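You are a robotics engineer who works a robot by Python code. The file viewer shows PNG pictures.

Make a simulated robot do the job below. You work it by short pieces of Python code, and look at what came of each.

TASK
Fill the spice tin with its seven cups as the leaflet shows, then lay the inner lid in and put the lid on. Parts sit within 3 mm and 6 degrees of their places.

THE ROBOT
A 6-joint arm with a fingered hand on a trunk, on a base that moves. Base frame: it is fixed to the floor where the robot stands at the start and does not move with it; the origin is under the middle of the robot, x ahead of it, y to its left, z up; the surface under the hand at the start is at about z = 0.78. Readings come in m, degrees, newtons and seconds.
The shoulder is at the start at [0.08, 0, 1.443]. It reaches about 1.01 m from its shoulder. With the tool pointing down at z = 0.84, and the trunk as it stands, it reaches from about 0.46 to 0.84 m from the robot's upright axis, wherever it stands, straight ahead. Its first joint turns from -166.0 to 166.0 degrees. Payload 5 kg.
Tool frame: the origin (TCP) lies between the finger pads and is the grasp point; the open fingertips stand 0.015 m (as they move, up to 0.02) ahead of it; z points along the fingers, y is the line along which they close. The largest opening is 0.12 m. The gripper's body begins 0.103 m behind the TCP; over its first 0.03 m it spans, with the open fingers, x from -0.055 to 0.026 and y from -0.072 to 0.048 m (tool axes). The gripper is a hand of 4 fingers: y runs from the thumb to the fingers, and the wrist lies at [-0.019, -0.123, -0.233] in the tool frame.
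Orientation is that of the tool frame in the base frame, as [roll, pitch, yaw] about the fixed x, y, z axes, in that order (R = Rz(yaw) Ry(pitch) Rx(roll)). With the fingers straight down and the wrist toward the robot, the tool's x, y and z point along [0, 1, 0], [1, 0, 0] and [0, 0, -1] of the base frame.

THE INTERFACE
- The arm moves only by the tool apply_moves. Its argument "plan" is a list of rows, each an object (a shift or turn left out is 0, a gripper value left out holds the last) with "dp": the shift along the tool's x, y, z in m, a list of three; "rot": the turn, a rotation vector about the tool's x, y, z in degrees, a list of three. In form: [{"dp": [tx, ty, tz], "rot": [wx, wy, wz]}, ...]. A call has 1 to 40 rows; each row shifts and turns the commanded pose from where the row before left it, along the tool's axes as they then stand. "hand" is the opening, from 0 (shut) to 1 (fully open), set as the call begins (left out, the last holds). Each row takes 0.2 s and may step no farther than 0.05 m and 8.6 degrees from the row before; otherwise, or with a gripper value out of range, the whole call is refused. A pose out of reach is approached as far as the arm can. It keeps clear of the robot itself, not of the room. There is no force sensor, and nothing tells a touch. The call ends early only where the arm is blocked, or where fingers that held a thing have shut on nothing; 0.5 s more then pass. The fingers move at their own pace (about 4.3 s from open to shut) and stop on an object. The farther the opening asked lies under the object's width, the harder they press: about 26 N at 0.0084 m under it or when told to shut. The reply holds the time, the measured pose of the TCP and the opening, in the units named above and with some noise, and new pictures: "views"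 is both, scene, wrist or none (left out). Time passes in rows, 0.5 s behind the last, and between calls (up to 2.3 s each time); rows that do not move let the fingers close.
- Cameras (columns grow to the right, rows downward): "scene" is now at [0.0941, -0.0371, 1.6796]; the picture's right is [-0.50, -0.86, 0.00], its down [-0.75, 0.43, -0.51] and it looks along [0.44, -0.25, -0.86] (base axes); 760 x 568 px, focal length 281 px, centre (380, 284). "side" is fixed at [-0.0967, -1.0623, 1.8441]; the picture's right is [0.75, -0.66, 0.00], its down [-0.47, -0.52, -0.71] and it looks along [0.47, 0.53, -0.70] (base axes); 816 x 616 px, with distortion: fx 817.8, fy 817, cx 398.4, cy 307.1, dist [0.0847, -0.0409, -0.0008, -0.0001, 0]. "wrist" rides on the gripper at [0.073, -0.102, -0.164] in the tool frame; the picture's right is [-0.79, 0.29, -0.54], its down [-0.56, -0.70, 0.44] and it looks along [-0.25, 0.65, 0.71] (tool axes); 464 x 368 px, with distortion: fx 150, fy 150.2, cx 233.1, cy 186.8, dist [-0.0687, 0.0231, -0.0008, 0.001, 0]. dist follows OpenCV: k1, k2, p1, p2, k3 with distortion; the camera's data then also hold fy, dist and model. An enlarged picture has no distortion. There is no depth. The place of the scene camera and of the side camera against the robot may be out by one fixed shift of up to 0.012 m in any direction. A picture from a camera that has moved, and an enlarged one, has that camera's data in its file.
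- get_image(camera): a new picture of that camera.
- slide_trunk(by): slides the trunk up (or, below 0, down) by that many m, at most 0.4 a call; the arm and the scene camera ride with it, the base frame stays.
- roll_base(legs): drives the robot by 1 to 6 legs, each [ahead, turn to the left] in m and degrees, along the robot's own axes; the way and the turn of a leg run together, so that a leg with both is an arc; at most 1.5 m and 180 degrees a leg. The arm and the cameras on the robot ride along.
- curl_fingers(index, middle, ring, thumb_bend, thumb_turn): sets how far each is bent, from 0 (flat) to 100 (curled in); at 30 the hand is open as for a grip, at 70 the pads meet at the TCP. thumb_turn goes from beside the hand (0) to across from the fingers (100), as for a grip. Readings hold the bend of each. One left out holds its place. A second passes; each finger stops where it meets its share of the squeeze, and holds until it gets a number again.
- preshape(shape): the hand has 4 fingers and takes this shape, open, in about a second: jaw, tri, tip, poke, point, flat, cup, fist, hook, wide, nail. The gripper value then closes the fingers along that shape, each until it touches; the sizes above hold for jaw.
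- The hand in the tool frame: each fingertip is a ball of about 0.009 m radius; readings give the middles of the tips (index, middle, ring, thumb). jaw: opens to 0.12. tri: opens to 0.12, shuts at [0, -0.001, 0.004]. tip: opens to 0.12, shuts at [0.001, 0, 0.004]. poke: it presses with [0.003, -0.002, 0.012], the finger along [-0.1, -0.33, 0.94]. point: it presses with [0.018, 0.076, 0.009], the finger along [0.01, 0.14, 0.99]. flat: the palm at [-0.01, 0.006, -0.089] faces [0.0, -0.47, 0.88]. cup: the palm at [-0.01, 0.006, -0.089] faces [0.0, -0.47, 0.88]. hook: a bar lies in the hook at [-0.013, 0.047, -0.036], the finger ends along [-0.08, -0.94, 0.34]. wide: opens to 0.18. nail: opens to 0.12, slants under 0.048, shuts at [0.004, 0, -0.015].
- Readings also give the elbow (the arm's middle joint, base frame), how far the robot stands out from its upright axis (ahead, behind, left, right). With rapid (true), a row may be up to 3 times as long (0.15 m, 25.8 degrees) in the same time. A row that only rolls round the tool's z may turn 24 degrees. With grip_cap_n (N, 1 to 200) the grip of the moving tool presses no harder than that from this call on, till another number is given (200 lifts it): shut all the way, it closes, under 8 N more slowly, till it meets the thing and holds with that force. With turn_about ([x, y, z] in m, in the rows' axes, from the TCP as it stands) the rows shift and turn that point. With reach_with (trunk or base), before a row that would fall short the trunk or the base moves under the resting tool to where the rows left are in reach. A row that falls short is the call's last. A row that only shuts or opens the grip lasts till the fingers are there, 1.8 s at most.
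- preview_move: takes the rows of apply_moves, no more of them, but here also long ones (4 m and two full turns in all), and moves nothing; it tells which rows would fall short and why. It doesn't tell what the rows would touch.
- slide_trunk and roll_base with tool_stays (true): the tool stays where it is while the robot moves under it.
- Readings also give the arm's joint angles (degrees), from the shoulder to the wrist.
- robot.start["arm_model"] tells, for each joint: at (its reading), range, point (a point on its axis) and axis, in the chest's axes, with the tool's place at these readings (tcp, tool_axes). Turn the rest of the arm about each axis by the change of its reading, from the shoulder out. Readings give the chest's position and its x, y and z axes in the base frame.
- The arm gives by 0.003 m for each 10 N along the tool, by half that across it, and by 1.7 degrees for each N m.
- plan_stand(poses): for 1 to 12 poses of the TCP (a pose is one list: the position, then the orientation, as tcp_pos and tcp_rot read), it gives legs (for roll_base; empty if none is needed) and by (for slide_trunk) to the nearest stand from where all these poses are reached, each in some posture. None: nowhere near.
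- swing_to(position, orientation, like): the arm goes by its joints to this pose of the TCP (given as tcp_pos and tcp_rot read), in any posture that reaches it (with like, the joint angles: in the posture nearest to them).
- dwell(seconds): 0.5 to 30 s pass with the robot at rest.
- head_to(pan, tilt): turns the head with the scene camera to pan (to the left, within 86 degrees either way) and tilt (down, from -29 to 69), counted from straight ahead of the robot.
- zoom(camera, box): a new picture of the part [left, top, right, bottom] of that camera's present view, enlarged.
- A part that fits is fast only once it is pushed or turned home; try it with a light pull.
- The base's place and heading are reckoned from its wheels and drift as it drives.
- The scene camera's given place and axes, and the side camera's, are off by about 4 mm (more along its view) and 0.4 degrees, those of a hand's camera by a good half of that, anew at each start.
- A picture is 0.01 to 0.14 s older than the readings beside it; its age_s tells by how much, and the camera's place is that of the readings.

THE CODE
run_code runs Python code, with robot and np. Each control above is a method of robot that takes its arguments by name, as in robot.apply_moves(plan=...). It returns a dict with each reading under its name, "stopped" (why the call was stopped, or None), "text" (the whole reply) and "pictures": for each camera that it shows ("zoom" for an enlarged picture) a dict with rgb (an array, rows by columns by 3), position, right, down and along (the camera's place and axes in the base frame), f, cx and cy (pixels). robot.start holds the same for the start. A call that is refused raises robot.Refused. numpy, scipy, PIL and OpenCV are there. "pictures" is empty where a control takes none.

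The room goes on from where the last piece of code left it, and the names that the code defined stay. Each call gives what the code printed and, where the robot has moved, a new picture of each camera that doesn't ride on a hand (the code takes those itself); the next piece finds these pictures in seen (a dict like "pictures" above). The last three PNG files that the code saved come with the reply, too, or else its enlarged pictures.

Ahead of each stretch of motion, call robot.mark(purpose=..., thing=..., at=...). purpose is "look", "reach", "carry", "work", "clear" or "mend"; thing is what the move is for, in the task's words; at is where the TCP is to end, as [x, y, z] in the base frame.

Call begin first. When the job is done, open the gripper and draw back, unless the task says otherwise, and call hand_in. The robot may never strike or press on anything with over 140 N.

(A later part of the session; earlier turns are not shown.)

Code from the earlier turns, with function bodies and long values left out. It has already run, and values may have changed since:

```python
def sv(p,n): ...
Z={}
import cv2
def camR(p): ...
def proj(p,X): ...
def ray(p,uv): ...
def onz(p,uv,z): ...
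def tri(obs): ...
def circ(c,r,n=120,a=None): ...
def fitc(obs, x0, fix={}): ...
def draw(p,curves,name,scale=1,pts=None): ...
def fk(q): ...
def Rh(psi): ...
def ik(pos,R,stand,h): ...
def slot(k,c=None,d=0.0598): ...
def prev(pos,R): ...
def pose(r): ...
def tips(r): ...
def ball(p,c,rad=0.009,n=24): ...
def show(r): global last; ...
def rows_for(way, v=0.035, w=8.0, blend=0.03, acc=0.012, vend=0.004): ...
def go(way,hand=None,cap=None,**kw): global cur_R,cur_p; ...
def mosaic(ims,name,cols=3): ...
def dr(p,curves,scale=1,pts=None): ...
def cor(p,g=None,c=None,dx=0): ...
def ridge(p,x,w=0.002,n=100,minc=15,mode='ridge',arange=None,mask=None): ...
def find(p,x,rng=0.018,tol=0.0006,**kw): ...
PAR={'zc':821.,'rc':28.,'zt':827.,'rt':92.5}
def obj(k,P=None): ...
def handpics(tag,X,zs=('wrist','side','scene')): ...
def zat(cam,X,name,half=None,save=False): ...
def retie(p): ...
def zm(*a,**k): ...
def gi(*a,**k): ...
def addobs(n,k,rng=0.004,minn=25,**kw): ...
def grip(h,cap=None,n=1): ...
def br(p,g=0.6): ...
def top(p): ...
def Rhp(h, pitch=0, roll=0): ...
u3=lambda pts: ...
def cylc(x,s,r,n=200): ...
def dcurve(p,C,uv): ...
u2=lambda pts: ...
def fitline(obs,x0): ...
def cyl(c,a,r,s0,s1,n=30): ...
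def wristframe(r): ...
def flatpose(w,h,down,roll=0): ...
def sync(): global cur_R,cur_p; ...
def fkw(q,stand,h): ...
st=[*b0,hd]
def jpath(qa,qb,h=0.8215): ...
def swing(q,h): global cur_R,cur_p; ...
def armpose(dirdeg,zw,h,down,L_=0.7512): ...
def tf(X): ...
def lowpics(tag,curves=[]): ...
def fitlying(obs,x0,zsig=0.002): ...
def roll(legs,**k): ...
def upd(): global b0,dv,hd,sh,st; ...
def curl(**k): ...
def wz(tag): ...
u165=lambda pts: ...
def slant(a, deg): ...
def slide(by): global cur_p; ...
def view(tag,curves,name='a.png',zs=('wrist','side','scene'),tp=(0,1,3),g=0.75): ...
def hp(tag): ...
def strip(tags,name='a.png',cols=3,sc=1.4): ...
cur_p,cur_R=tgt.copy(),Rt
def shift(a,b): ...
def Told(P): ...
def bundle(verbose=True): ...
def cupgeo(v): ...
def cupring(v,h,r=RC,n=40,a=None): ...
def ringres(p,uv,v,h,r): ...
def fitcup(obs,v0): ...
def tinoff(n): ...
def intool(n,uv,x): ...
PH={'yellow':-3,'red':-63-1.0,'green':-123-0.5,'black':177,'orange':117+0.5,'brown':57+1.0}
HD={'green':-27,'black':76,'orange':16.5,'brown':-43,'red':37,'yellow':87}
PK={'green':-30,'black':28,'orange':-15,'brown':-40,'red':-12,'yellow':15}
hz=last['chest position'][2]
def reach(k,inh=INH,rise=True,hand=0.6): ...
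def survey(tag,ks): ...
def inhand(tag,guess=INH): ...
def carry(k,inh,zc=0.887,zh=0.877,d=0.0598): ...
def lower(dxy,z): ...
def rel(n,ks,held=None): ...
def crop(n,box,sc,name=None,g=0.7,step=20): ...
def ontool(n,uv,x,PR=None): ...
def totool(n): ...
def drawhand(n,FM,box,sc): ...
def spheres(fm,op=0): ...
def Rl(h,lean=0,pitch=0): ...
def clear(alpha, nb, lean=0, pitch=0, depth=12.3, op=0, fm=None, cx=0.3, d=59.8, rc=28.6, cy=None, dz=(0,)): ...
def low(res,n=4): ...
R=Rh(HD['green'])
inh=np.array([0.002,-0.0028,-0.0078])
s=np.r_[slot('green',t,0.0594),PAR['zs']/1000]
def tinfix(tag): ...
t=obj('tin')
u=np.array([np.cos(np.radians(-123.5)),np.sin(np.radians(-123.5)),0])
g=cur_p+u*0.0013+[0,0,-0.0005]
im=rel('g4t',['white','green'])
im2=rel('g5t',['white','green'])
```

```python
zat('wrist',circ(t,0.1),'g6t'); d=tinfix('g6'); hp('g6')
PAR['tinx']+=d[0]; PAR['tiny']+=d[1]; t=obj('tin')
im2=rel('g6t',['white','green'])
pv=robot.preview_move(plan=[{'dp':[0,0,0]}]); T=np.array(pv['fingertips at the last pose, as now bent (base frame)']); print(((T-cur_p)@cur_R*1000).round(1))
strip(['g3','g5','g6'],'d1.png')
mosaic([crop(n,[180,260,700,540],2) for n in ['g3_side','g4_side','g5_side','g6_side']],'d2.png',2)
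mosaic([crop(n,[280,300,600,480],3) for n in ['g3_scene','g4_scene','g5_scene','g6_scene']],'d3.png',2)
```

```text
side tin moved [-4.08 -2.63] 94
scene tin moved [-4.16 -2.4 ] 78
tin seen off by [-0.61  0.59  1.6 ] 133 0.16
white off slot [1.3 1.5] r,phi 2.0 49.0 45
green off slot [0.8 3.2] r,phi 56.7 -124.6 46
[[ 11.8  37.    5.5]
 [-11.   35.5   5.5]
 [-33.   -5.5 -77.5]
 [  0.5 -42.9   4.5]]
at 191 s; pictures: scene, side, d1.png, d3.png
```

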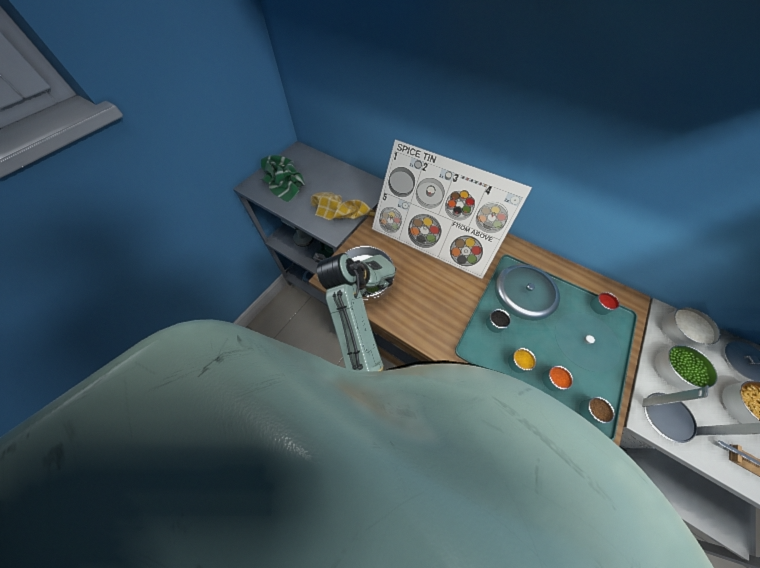

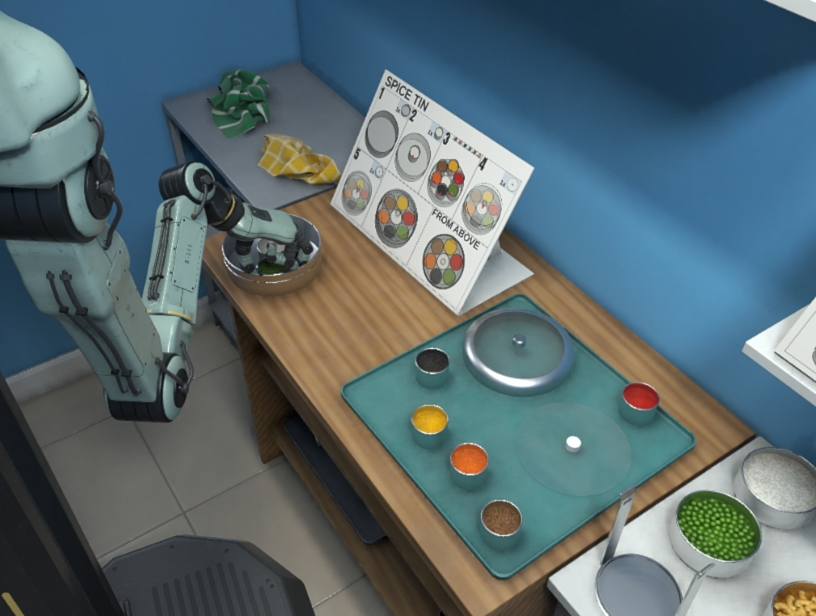

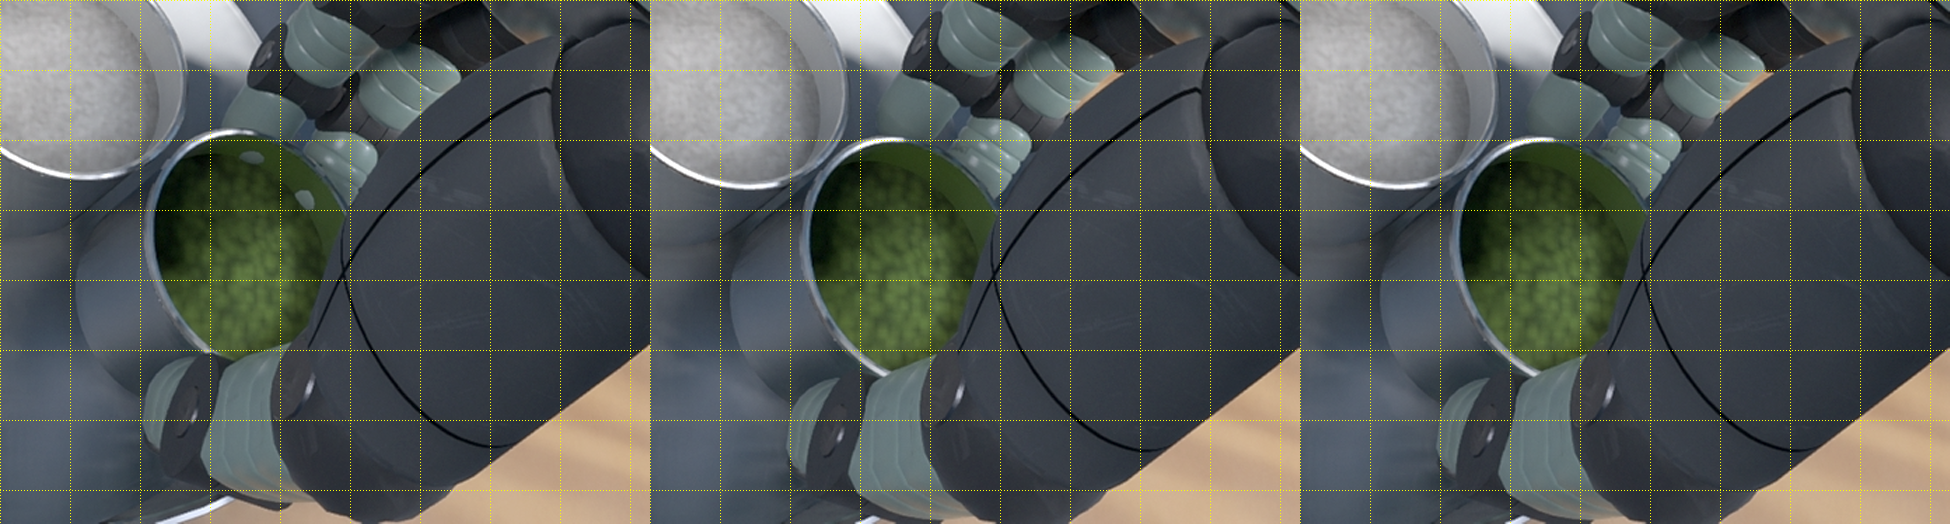

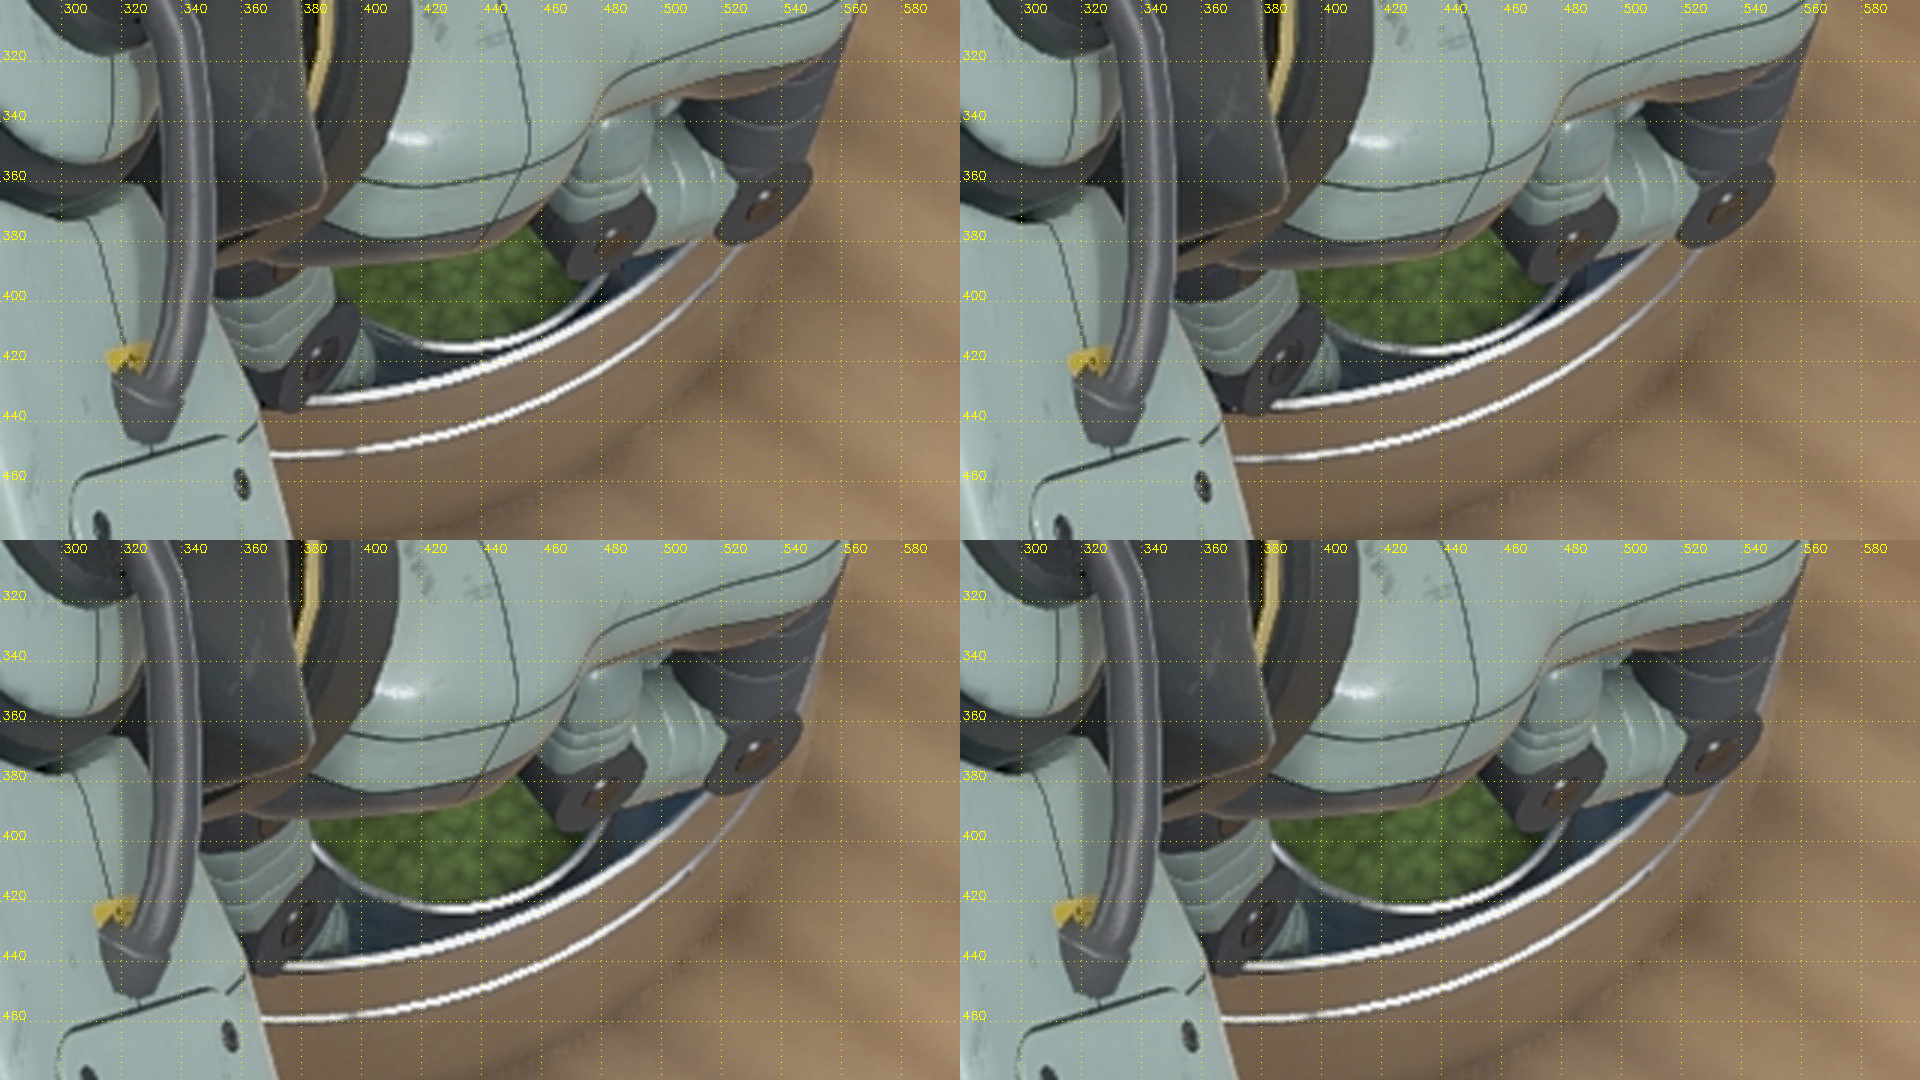

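```python
FM={'index':([(11.4,32.6,5.1),(12,43.5,-14),(12,53,-39)],[8.7,9.4,10]),
    'middle':([(-11,30.3,4.9),(-12.5,47,-10.5),(-14,60.3,-42.8)],[8.7,9.4,10]),
    'thumb':([(0.3,-37.5,3.9),(0.3,-44.5,-21.3),(0.3,-50,-52)],[10,11.7,12.2])}
print('g2',low(clear(98,[],d=55.7,cx=1.5))); print('g4',low(clear(103.3,[],d=58.1,cx=1.5)))
for lean in (-10,-15,-20):
    b=max(range(85,125),key=lambda a:min(clear(a,[],lean,0,op=3,depth=11).values())); print('green',lean,b,low(clear(b,[],lean,0,op=3,depth=11)))
for nm,al,nb,ls in [('CW',range(-120,-85),[60],(0,5,10,15)),('CCW',range(85,125),[-60],(-5,-10,-15))]:
    for lean in ls:
        for pitch,depth in ((0,12),(0,10),(3,12),(5,13)):
            b=max(al,key=lambda a:min(clear(a,nb,lean,pitch,op=1.5,depth=depth).values())); print(nm,lean,pitch,depth,b,low(clear(b,nb,lean,pitch,op=0,depth=depth),3),'| open',low(clear(b,nb,lean,pitch,op=3,depth=depth),3))
print(robot.start['arm_model'])
```

```text
g2 middle-wall -0.2, thumb-wall 5.3, index-white 15.4, index-wall 21.9
g4 thumb-wall 0.7, middle-wall 1.4, index-white 14.0, index-wall 24.4
green -10 101 middle-wall 2.2, thumb-wall 2.5, index-white 17.4, index-wall 24.3
green -15 101 thumb-wall 3.6, middle-wall 3.7, index-white 17.5, index-wall 25.5
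green -20 101 thumb-wall 4.5, middle-wall 5.1, index-white 17.1, index-wall 26.7
CW 0 0 12 -101 thumb-nb60 0.4, thumb-wall 1.4, index-wall 3.3 | open thumb-wall -0.2, thumb-nb60 0.0, index-wall 2.3
CW 0 0 10 -102 thumb-nb60 1.3, thumb-wall 1.4, index-wall 4.3 | open thumb-wall -0.3, thumb-nb60 0.9, index-wall 3.3
CW 0 3 12 -102 thumb-nb60 1.4, thumb-wall 2.1, index-wall 2.9 | open thumb-wall 0.5, thumb-nb60 1.0, index-wall 1.9
CW 0 5 13 -103 thumb-nb60 2.1, thumb-wall 2.2, index-wall 2.5 | open thumb-wall 0.6, index-wall 1.6, thumb-nb60 1.8
CW 5 0 12 -103 thumb-nb60 0.5, thumb-wall 1.7, index-wall 6.3 | open thumb-wall 0.0, thumb-nb60 0.3, index-wall 5.3
CW 5 0 10 -103 thumb-nb60 0.9, thumb-wall 2.0, index-wall 6.5 | open thumb-wall 0.4, thumb-nb60 0.6, index-wall 5.6
CW 5 3 12 -104 thumb-nb60 1.4, thumb-wall 2.4, index-wall 6.0 | open thumb-wall 0.7, thumb-nb60 1.2, index-wall 5.0
CW 5 5 13 -105 thumb-nb60 2.1, thumb-wall 2.5, index-wall 5.8 | open thumb-wall 0.9, thumb-nb60 1.9, index-wall 4.9
CW 10 0 12 -105 thumb-nb60 0.6, thumb-wall 1.8, index-wall 9.3 | open thumb-wall 0.1, thumb-nb60 0.5, index-wall 8.3
CW 10 0 10 -105 thumb-nb60 1.1, thumb-wall 2.1, index-wall 9.5 | open thumb-wall 0.4, thumb-nb60 0.9, index-wall 8.6
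CW 10 3 12 -106 thumb-nb60 1.4, thumb-wall 2.6, index-wall 9.1 | open thumb-wall 0.9, thumb-nb60 1.3, index-wall 8.1
CW 10 5 13 -107 thumb-nb60 2.0, thumb-wall 2.8, index-wall 9.0 | open thumb-wall 1.1, thumb-nb60 1.9, index-wall 8.1
CW 15 0 12 -107 thumb-nb60 0.5, thumb-wall 1.9, middle-white 11.4 | open thumb-wall 0.1, thumb-nb60 0.5, index-wall 11.4
CW 15 0 10 -107 thumb-nb60 1.2, thumb-wall 2.1, middle-white 11.4 | open thumb-wall 0.3, thumb-nb60 1.1, index-wall 11.5
CW 15 3 12 -108 thumb-nb60 1.3, thumb-wall 2.7, middle-white 11.2 | open thumb-wall 0.9, thumb-nb60 1.3, index-wall 11.0
CW 15 5 13 -109 thumb-nb60 1.7, thumb-wall 3.0, middle-white 10.9 | open thumb-wall 1.2, thumb-nb60 1.7, index-wall 11.1
CCW -5 0 12 103 thumb-nb-60 0.5, thumb-wall 1.7, middle-wall 2.9 | open thumb-wall 0.0, thumb-nb-60 0.3, middle-wall 1.8
CCW -5 0 10 103 thumb-nb-60 0.9, thumb-wall 2.0, middle-wall 3.2 | open thumb-wall 0.4, thumb-nb-60 0.6, middle-wall 2.2
CCW -5 3 12 104 thumb-nb-60 1.4, middle-wall 2.3, thumb-wall 2.4 | open thumb-wall 0.7, thumb-nb-60 1.2, middle-wall 1.3
CCW -5 5 13 105 middle-wall 1.9, thumb-nb-60 2.1, thumb-wall 2.5 | open middle-wall 0.8, thumb-wall 0.9, thumb-nb-60 1.9
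CCW -10 0 12 105 thumb-nb-60 0.6, thumb-wall 1.8, middle-wall 6.0 | open thumb-wall 0.1, thumb-nb-60 0.5, middle-wall 4.9
CCW -10 0 10 105 thumb-nb-60 1.1, thumb-wall 2.1, middle-wall 6.1 | open thumb-wall 0.4, thumb-nb-60 0.9, middle-wall 5.1
CCW -10 3 12 106 thumb-nb-60 1.4, thumb-wall 2.6, middle-wall 5.5 | open thumb-wall 0.9, thumb-nb-60 1.3, middle-wall 4.5
CCW -10 5 13 107 thumb-nb-60 2.0, thumb-wall 2.8, middle-wall 5.2 | open thumb-wall 1.1, thumb-nb-60 1.9, middle-wall 4.2
CCW -15 0 12 107 thumb-nb-60 0.5, thumb-wall 1.9, middle-wall 9.0 | open thumb-wall 0.1, thumb-nb-60 0.5, middle-wall 8.0
CCW -15 0 10 107 thumb-nb-60 1.2, thumb-wall 2.1, middle-wall 9.0 | open thumb-wall 0.3, thumb-nb-60 1.1, middle-wall 8.0
CCW -15 3 12 108 thumb-nb-60 1.3, thumb-wall 2.7, middle-wall 8.6 | open thumb-wall 0.9, thumb-nb-60 1.3, middle-wall 7.6
CCW -15 5 13 109 thumb-nb-60 1.7, thumb-wall 3.0, middle-wall 8.5 | open thumb-wall 1.2, thumb-nb-60 1.7, middle-wall 7.4
{'at': [-9.17, 28.36, 0.0, 102.16, -5.51, -93.86, 6.97], 'range': [[-164.0, 164.0], [-66.0, 124.0], [0.0, 0.0], [2.0, 147.0], [-164.0, 164.0], [-115.0, 115.0], [-172.0, 172.0]], 'point': [[0.0799, 0.0, 0.1051], [0.0799, 0.0, 0.0001], [0.1372, 0.0092, -0.1074], [0.3045, 0.0362, -0.3398], [0.4109, 0.0534, -0.2985], [0.5843, 0.0814, -0.1483], [0.6265, 0.0814, -0.2042]], 'axis': [[0.0001, 0.0, -1.0], [0.1594, -0.9872, 0.0], [0.0, 0.0, 0.0], [0.1594, -0.9872, 0.0], [0.7504, 0.1212, 0.6498], [0.097, -0.9926, 0.073], [0.6019, 0.0001, -0.7986]], 'slides': [False, False, False, False, False, False, False], 'tcp': [0.7073, 0.1009, -0.3813], 'tool_axes': [[-0.0001, 1.0, 0.0001], [1.0, 0.0001, 0.0001], [0.0001, 0.0001, -1.0]]}
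at 191 s; pictures: none, as the robot has not moved
```

```python
c=np.r_[t[:2]+0.0568*np.array([np.cos(np.radians(-124.6)),np.sin(np.radians(-124.6))]),PAR['zs']/1000-0.0115]
print('now in tool',(cur_R.T@(c-cur_p)*1000).round(1))
AX=np.array([0.0008,-0.0027,0.0045])
R=Rl(-22.5,-15); g=c-R@AX; print(g,cur_p)
robot.mark(purpose='mend',thing='green cup',at=g.tolist())
go([(g,R)],v=0.01,w=4,acc=0.004,vend=0.002)
print(tinfix('g7'))
grip(0,5)
print(tinfix('g8'))
zat('wrist',circ(t,0.1),'g8t'); im=rel('g8t',['white','green'])
mosaic([im,br(Z['g8_side'],0.75)],'e1.png',2)
```

```text
now in tool [ 0.9 -3.9  4.3]
[ 0.5035 -0.0443  0.8217] [ 0.5042 -0.0458  0.8215]
7 rows
{'stopped': None, 't': 192.6, 'tcp_pos': [0.503, -0.043, 0.8205], 'tcp_rot': [179.6, 15.0, 67.5], 'grip_width': 0.0574, 'bend': [51.0, 50.0, 96.0, 52.0, 100.0], 'fingertips': [[0.0116, 0.0371, 0.0046], [-0.011, 0.0378, 0.0051], [-0.0333, -0.0091, -0.0666], [-0.0001, -0.0388, 0.0037]], 'joint angles': [-66.8, 12.1, 0.0, 102.8, -42.6, -108.7, 49.5]}
  cmd [ 0.5035 -0.0443  0.8217] err mm [-0.5125  1.3175 -1.2346]
side tin moved [-0.76 -0.3 ] 98
scene tin moved [-0.72 -0.58] 105
[-0.739  -0.4416]
{'stopped': None, 't': 193.7, 'tcp_pos': [0.503, -0.0431, 0.8205], 'tcp_rot': [179.6, 14.9, 67.5], 'grip_width': 0.0495, 'bend': [53.0, 53.0, 98.0, 53.0, 100.0], 'fingertips': [[0.0121, 0.0339, 0.0056], [-0.0099, 0.0341, 0.005], [-0.0333, -0.0084, -0.0704], [-0.0003, -0.0357, 0.0043]], 'joint angles': [-66.8, 12.1, 0.0, 102.9, -42.5, -108.7, 49.5]}
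  cmd [ 0.5035 -0.0443  0.8217] err mm [-0.5125  1.2175 -1.2346]
side tin moved [-0.75 -0.33] 99
scene tin moved [-0.83 -0.58] 108
[-0.7894 -0.4531]
tin seen off by [-1.56  1.04 -1.27] 118 0.25
white off slot [ 3.1 -0.4] r,phi 3.1 -7.4 7
green off slot [2.9 2.2] r,phi 56.4 -122.2 29
at 194 s; pictures: scene, side
```

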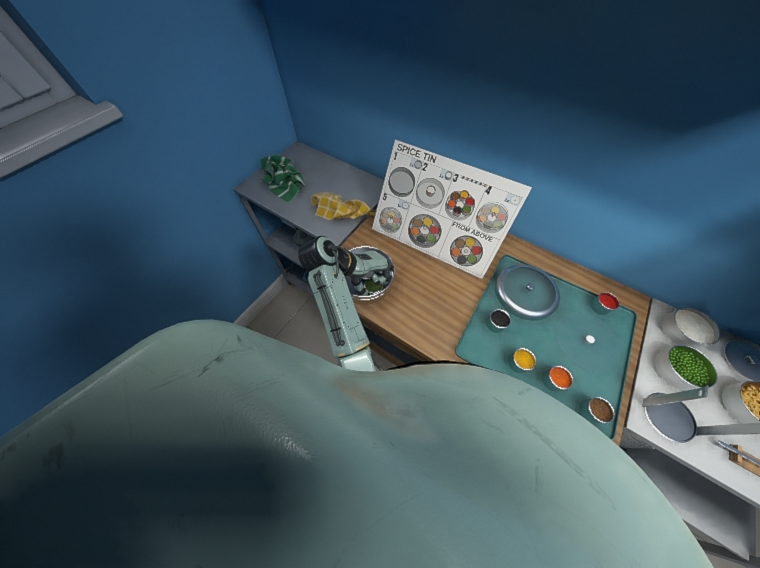

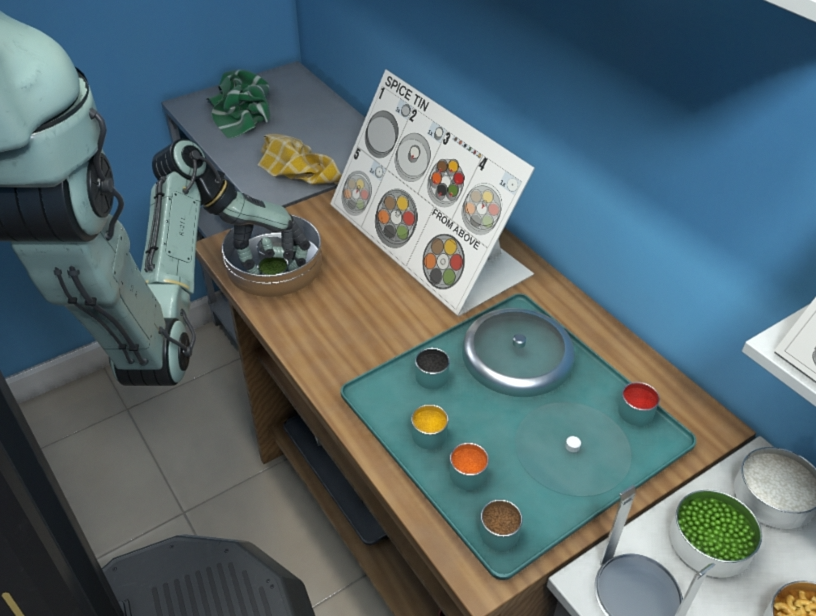

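```python
PAR['tinx']+=-0.79; PAR['tiny']+=-0.45; t=obj('tin')
out=survey('s3',['white','green'])
mosaic([cv2.resize(im,None,fx=0.8,fy=0.8),br(Z['g8_side'],0.75)],'e1.png',2)
```

```text
tin seen off [-0.14  0.33] 100
tin seen off [-1.45  0.29] 106
white off slot [ 0.9  1.9 -0.2] r,phi 2.1 64.2 rms 0.13 [([0.8, 1.7], 32), ([0.6, 1.9], 15)]
green off slot [ 2.8  2.7 -0.3] r,phi 56.0 -122.6 rms 0.19 [([2.6, 2.3], 62), ([2.7, 2.6], 74)]
at 194 s; pictures: e1.png
```

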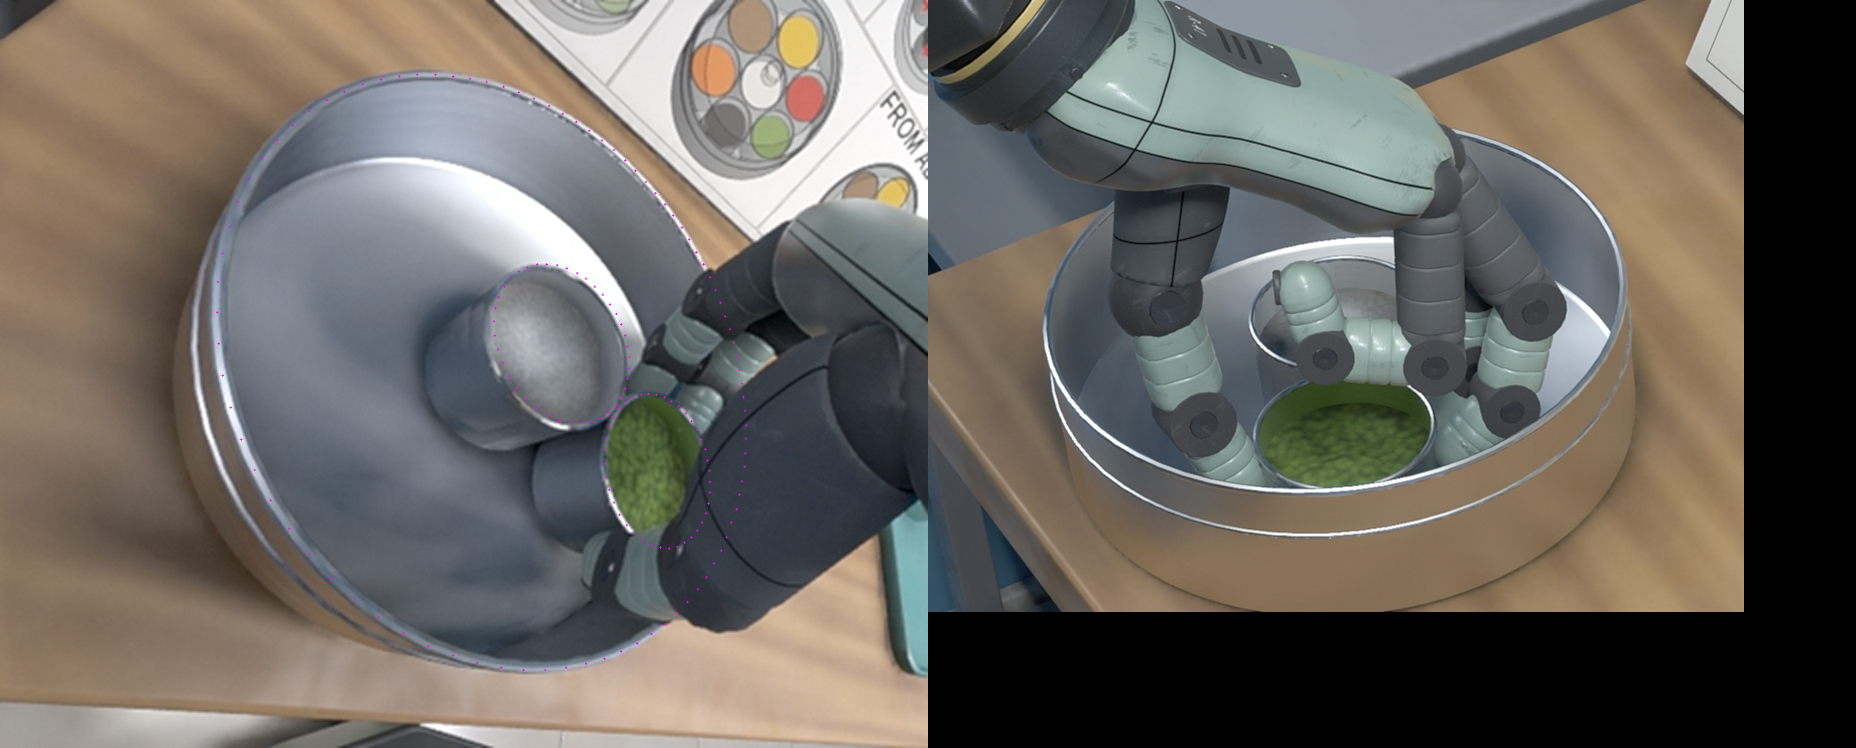

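```python
g=cur_p+[-0.0026,-0.0022,0.0002]
robot.mark(purpose='mend',thing='green cup',at=g.tolist())
go([(g,cur_R)],v=0.002,acc=0.004,vend=0.002)
out=survey('s4',['white','green'])
```

```text
2 rows
{'stopped': None, 't': 194.4, 'tcp_pos': [0.5015, -0.0455, 0.8212], 'tcp_rot': [179.6, 14.9, 67.5], 'grip_width': 0.0497, 'bend': [53.0, 54.0, 100.0, 53.0, 100.0], 'fingertips': [[0.011, 0.035, 0.0047], [-0.0109, 0.0332, 0.0053], [-0.033, -0.0057, -0.0758], [0.001, -0.0361, 0.003]], 'joint angles': [-66.8, 11.7, 0.0, 103.4, -42.5, -108.8, 49.5]}
  cmd [ 0.5009 -0.0465  0.8219] err mm [ 0.5875  1.0175 -0.7346]
tin seen off [-0.16  0.38] 104
tin seen off [-1.43  0.32] 110
white off slot [ 1.   2.  -0.4] r,phi 2.3 63.0 rms 0.21 [([0.8, 1.6], 30), ([0.9, 1.9], 11)]
green off slot [0.6 1.1 0.3] r,phi 58.6 -123.6 rms 0.14 [([0.8, 1.5], 45), ([0.7, 1.2], 72)]
at 194 s; pictures: scene, side
```

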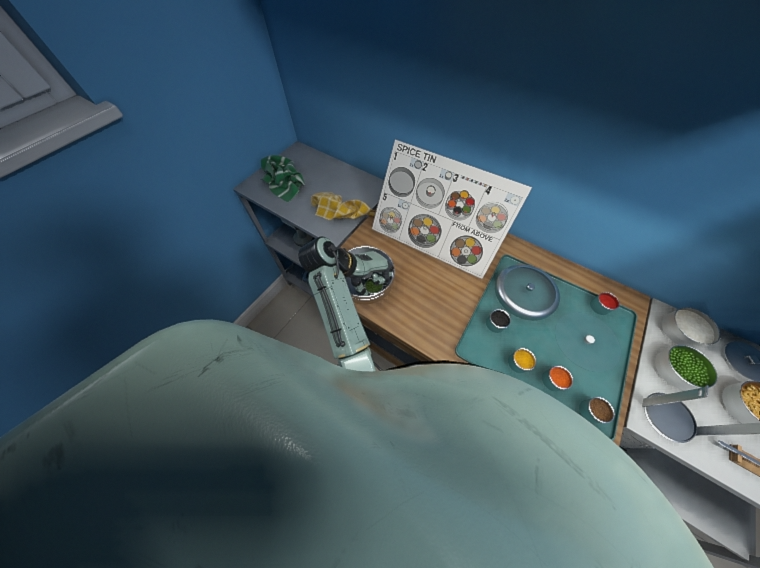

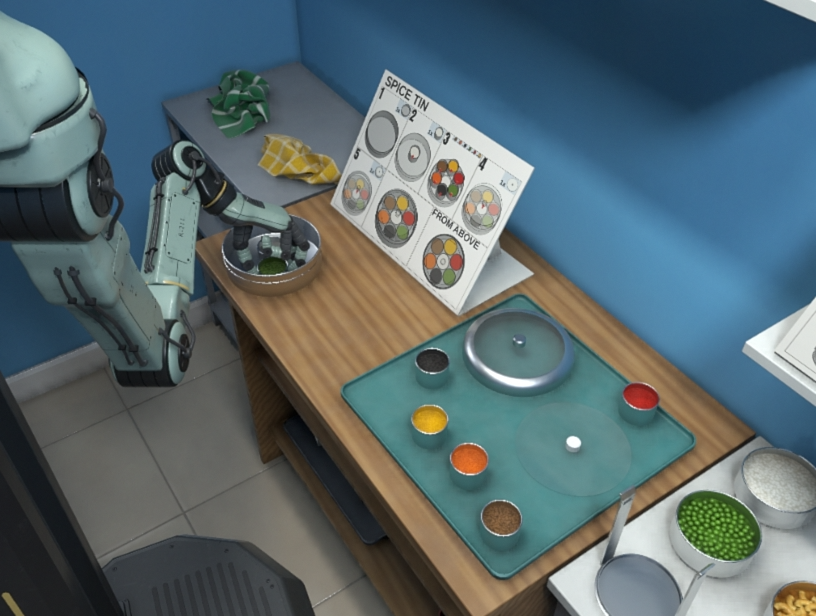

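```python
g=cur_p+[-0.0008,-0.0013,0.0]
go([(g,cur_R)],v=0.002,acc=0.004,vend=0.002)
out=survey('s5',['green'])
robot.mark(purpose='clear',thing='green cup',at=[cur_p[0],cur_p[1],0.86])
hp('g9a')
grip(0.46)
hp('g9b')
out=survey('s6',['white','green'])
strip(['g9a','g9b'],'a.png',2,2)
```

```text
1 rows
{'stopped': None, 't': 194.9, 'tcp_pos': [0.5006, -0.0478, 0.8222], 'tcp_rot': [179.7, 14.8, 67.6], 'grip_width': 0.0495, 'bend': [53.0, 54.0, 100.0, 53.0, 100.0], 'fingertips': [[0.011, 0.035, 0.0047], [-0.0109, 0.0332, 0.0053], [-0.033, -0.0057, -0.0758], [0.001, -0.0361, 0.003]], 'joint angles': [-66.8, 11.4, 0.0, 103.8, -42.5, -108.9, 49.4]}
  cmd [ 0.5001 -0.0478  0.8219] err mm [0.4875 0.0175 0.2654]
tin seen off [-0.17  0.39] 104
tin seen off [-1.39  0.33] 106
green off slot [-0.3 -0.3  0.1] r,phi 60.2 -123.6 rms 0.2 [([-0.1, -0.1], 42), ([-0.3, -0.3], 66)]
{'stopped': None, 't': 195.8, 'tcp_pos': [0.5006, -0.0478, 0.822], 'tcp_rot': [179.7, 14.9, 67.6], 'grip_width': 0.0538, 'bend': [52.0, 52.0, 100.0, 52.0, 100.0], 'fingertips': [[0.0119, 0.0364, 0.0055], [-0.0106, 0.0353, 0.0057], [-0.033, -0.0057, -0.0758], [0.0004, -0.0389, 0.004]], 'joint angles': [-66.8, 11.4, 0.0, 103.7, -42.5, -108.9, 49.4]}
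  cmd [ 0.5001 -0.0478  0.8219] err mm [0.4875 0.0175 0.0654]
tin seen off [-0.17  0.37] 105
tin seen off [-1.34  0.43] 104
white off slot [ 0.9  1.7 -0.1] r,phi 2.0 61.6 rms 0.59 [([0.9, 1.7], 27), ([2.8, 0.0], 6)]
green off slot [-0.3 -0.7 -0.2] r,phi 60.6 -123.4 rms 0.21 [([-0.4, -1.0], 45), ([-0.4, -0.8], 71)]
at 196 s; pictures: scene, side, a.png
```

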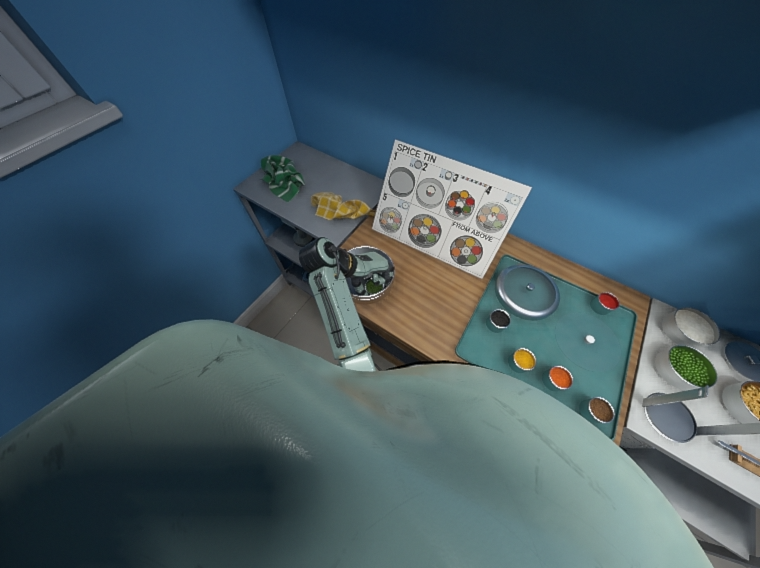

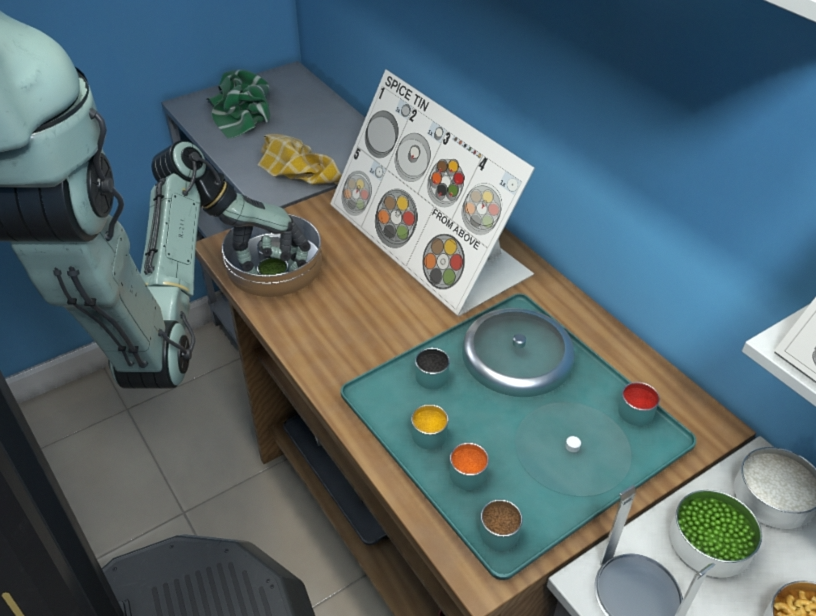

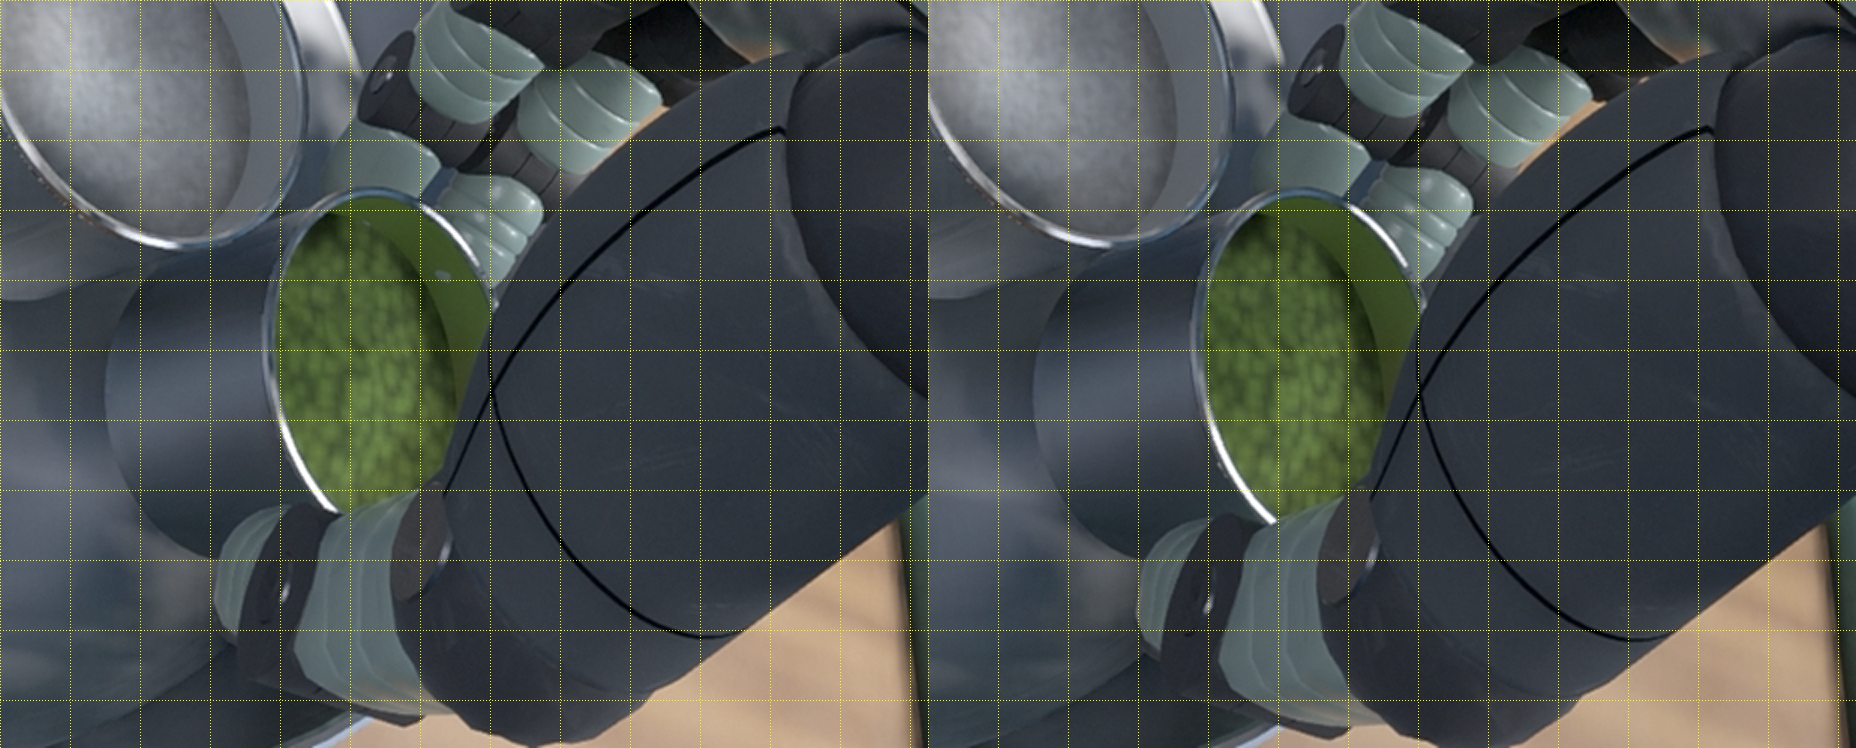

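```python
print(st,hz)
def jt(p,R):
    q,e,_=ik(p,R,st,hz); return q.round(0).tolist(),round(e,1)
print(jt(cur_p,cur_R))
for h,l in ((-22,-15),(-15,-10),(-10,-10),(-5,-10),(-15,0)):
    for z in (0.822,0.85): print('white',h,l,z,jt(np.r_[t[:2],z],Rl(h,l)))
print('rise',jt(cur_p+[0,0,0.028],cur_R))
for k,opts in {'black':[(-104,5),(-106,10)],'orange':[(-104,5),(-106,10)],'brown':[(-104,5),(-106,10)],'red':[(104,-5),(106,-10)]}.items():
    for a,l in opts:
        h=PH[k]+a
        print(k,h,l,'place',jt(np.r_[slot(k,t),0.821],Rl(h,l,2)),jt(np.r_[slot(k,t),0.887],Rl(h,l,2)),'pick',jt(np.r_[obj(k)[:2],0.822],Rl(PK[k],l,2)),jt(np.r_[obj(k)[:2],0.887],Rl(PK[k],l,2))[1])
```

```text
[np.float64(0.0352), np.float64(-0.2693), np.float64(-18.161363237974864)] 1.3336
([-67.0, 11.0, 0.0, 104.0, -42.0, -109.0, 49.0], np.float64(0.0))
white -22 -15 0.822 ([-68.0, 19.0, 0.0, 93.0, -42.0, -107.0, 52.0], np.float64(0.0))
white -22 -15 0.85 ([-68.0, 20.0, 0.0, 96.0, -43.0, -110.0, 49.0], np.float64(0.0))
white -15 -10 0.822 ([-67.0, 15.0, 0.0, 100.0, -38.0, -101.0, 48.0], np.float64(0.0))
white -15 -10 0.85 ([-67.0, 16.0, 0.0, 103.0, -38.0, -105.0, 45.0], np.float64(0.0))
white -10 -10 0.822 ([-66.0, 13.0, 0.0, 102.0, -36.0, -99.0, 44.0], np.float64(0.0))
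white -10 -10 0.85 ([-66.0, 15.0, 0.0, 105.0, -37.0, -102.0, 41.0], np.float64(0.0))
white -5 -10 0.822 ([-66.0, 12.0, 0.0, 104.0, -34.0, -96.0, 39.0], np.float64(0.0))
white -5 -10 0.85 ([-66.0, 13.0, 0.0, 107.0, -35.0, -100.0, 37.0], np.float64(0.0))
white -15 0 0.822 ([-64.0, 10.0, 0.0, 106.0, -32.0, -95.0, 52.0], np.float64(0.0))
white -15 0 0.85 ([-64.0, 11.0, 0.0, 110.0, -32.0, -99.0, 50.0], np.float64(0.0))
rise ([-67.0, 13.0, 0.0, 107.0, -44.0, -113.0, 46.0], np.float64(0.0))
black 73 5 place ([-44.0, 7.0, 0.0, 110.0, 28.0, -94.0, -38.0], np.float64(0.0)) ([-44.0, 11.0, 0.0, 117.0, 29.0, -104.0, -32.0], np.float64(0.0)) pick ([12.0, 10.0, 0.0, 107.0, 32.0, -98.0, -46.0], np.float64(0.0)) 0.0
black 71 10 place ([-42.0, 8.0, 0.0, 108.0, 31.0, -95.0, -35.0], np.float64(0.0)) ([-42.0, 12.0, 0.0, 115.0, 32.0, -105.0, -29.0], np.float64(0.0)) pick ([13.0, 12.0, 0.0, 103.0, 35.0, -101.0, -45.0], np.float64(0.0)) 0.0
orange 13.5 5 place ([-62.0, 7.0, 0.0, 110.0, -13.0, -84.0, 30.0], np.float64(0.0)) ([-62.0, 11.0, 0.0, 117.0, -13.0, -95.0, 27.0], np.float64(0.0)) pick ([34.0, 5.0, 0.0, 113.0, 24.0, -91.0, -29.0], np.float64(0.0)) 0.0
orange 11.5 10 place ([-61.0, 5.0, 0.0, 112.0, -10.0, -82.0, 32.0], np.float64(0.0)) ([-61.0, 10.0, 0.0, 118.0, -10.0, -93.0, 30.0], np.float64(0.0)) pick ([36.0, 7.0, 0.0, 110.0, 28.0, -93.0, -29.0], np.float64(0.0)) 0.0
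brown -46.0 5 place ([-68.0, 23.0, 0.0, 87.0, -37.0, -105.0, 85.0], np.float64(0.0)) ([-68.0, 26.0, 0.0, 93.0, -39.0, -113.0, 79.0], np.float64(0.0)) pick ([41.0, 8.0, 0.0, 109.0, 15.0, -85.0, -15.0], np.float64(0.0)) 0.0
brown -48.0 10 place ([-68.0, 21.0, 0.0, 90.0, -37.0, -103.0, 90.0], np.float64(0.0)) ([-68.0, 24.0, 0.0, 97.0, -39.0, -111.0, 83.0], np.float64(0.0)) pick ([44.0, 9.0, 0.0, 107.0, 20.0, -86.0, -15.0], np.float64(0.0)) 0.0
red 40.0 -5 place ([-44.0, 6.0, 0.0, 112.0, 4.0, -83.0, -15.0], np.float64(0.0)) ([-44.0, 10.0, 0.0, 119.0, 4.0, -94.0, -14.0], np.float64(0.0)) pick ([16.0, 44.0, 0.0, 50.0, 10.0, -61.0, -26.0], np.float64(0.0)) 0.0
red 42.0 -10 place ([-46.0, 5.0, 0.0, 113.0, 0.0, -82.0, -17.0], np.float64(0.0)) ([-46.0, 9.0, 0.0, 120.0, 0.0, -93.0, -17.0], np.float64(0.0)) pick ([14.0, 43.0, 0.0, 53.0, 4.0, -60.0, -25.0], np.float64(0.0)) 0.0
at 196 s; pictures: none, as the robot has not moved
```

```python
AX=np.array([0.0005,0.0003,0.0045])
robot.mark(purpose='clear',thing='green cup',at=(cur_p+[0,0,0.028]).tolist())
R=Rl(-15,-8); c=np.r_[t[:2]+[0.0005,0.0009],PAR['zs']/1000-0.0115]; g=c-R@AX
go([(cur_p+[0,0,0.028],cur_R)],hand=0.49,v=0.012,acc=0.003,vend=0.006)
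out=survey('s7',['white','green'])
robot.mark(purpose='mend',thing='white cup',at=g.tolist())
go([(np.r_[g[:2],0.855],R),(g,R)],hand=0.54,blend=0.008,v=0.02,acc=0.006,vend=0.002)
out=survey('s8',['white','green']); hp('w9')
mosaic([cv2.resize(br(Z['w9'],0.75),None,fx=1.66,fy=1.66),br(Z['s8_side'],0.75)],'e1.png',2)
```

```text
5 rows
{'stopped': None, 't': 197.3, 'tcp_pos': [0.5004, -0.0471, 0.8504], 'tcp_rot': [179.7, 14.9, 67.6], 'grip_width': 0.0589, 'bend': [50.0, 50.0, 95.0, 50.0, 100.0], 'fingertips': [[0.012, 0.0391, 0.0043], [-0.0107, 0.0396, 0.004], [-0.0327, -0.0075, -0.0659], [0.0013, -0.0395, 0.0043]], 'joint angles': [-66.7, 12.8, 0.0, 106.9, -43.7, -112.1, 46.0]}
  cmd [ 0.5001 -0.0478  0.8499] err mm [0.2875 0.7175 0.4654]
tin seen off [-0.14  0.22] 95
tin seen off [-1.22  0.11] 58
white off slot [0.6 1.9 0.2] r,phi 2.0 72.4 rms 0.24 [([0.9, 2.2], 23), ([0.5, 2.0], 23)]
green off slot [-0.2 -0.6 -0.4] r,phi 60.4 -123.4 rms 0.23 [([-0.3, -0.9], 69), ([-0.6, -0.7], 69)]
9 rows
{'stopped': None, 't': 199.4, 'tcp_pos': [0.5317, 0.0045, 0.8205], 'tcp_rot': [179.7, 8.2, 75.0], 'grip_width': 0.0635, 'bend': [48.0, 48.0, 95.0, 49.0, 100.0], 'fingertips': [[0.012, 0.0412, 0.0056], [-0.0108, 0.0411, 0.0058], [-0.0327, -0.0075, -0.0659], [-0.0003, -0.0415, 0.0034]], 'joint angles': [-66.3, 14.0, 0.0, 100.5, -36.9, -99.8, 49.1]}
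  cmd [0.5326 0.0038 0.8217] err mm [-0.8758  0.7379 -1.2066]
tin seen off [0.03 0.03] 94
tin seen off [-1.29  0.21] 73
white off slot [0.4 1.7 0.3] r,phi 1.8 76.4 rms 0.16 [([0.6, 2.0], 36), ([0.6, 1.8], 49)]
green off slot [-0.4 -0.9 -0. ] r,phi 60.8 -123.3 rms 0.2 [([-0.4, -1.0], 75), ([-0.5, -0.9], 96)]
at 199 s; pictures: scene, side, e1.png
```

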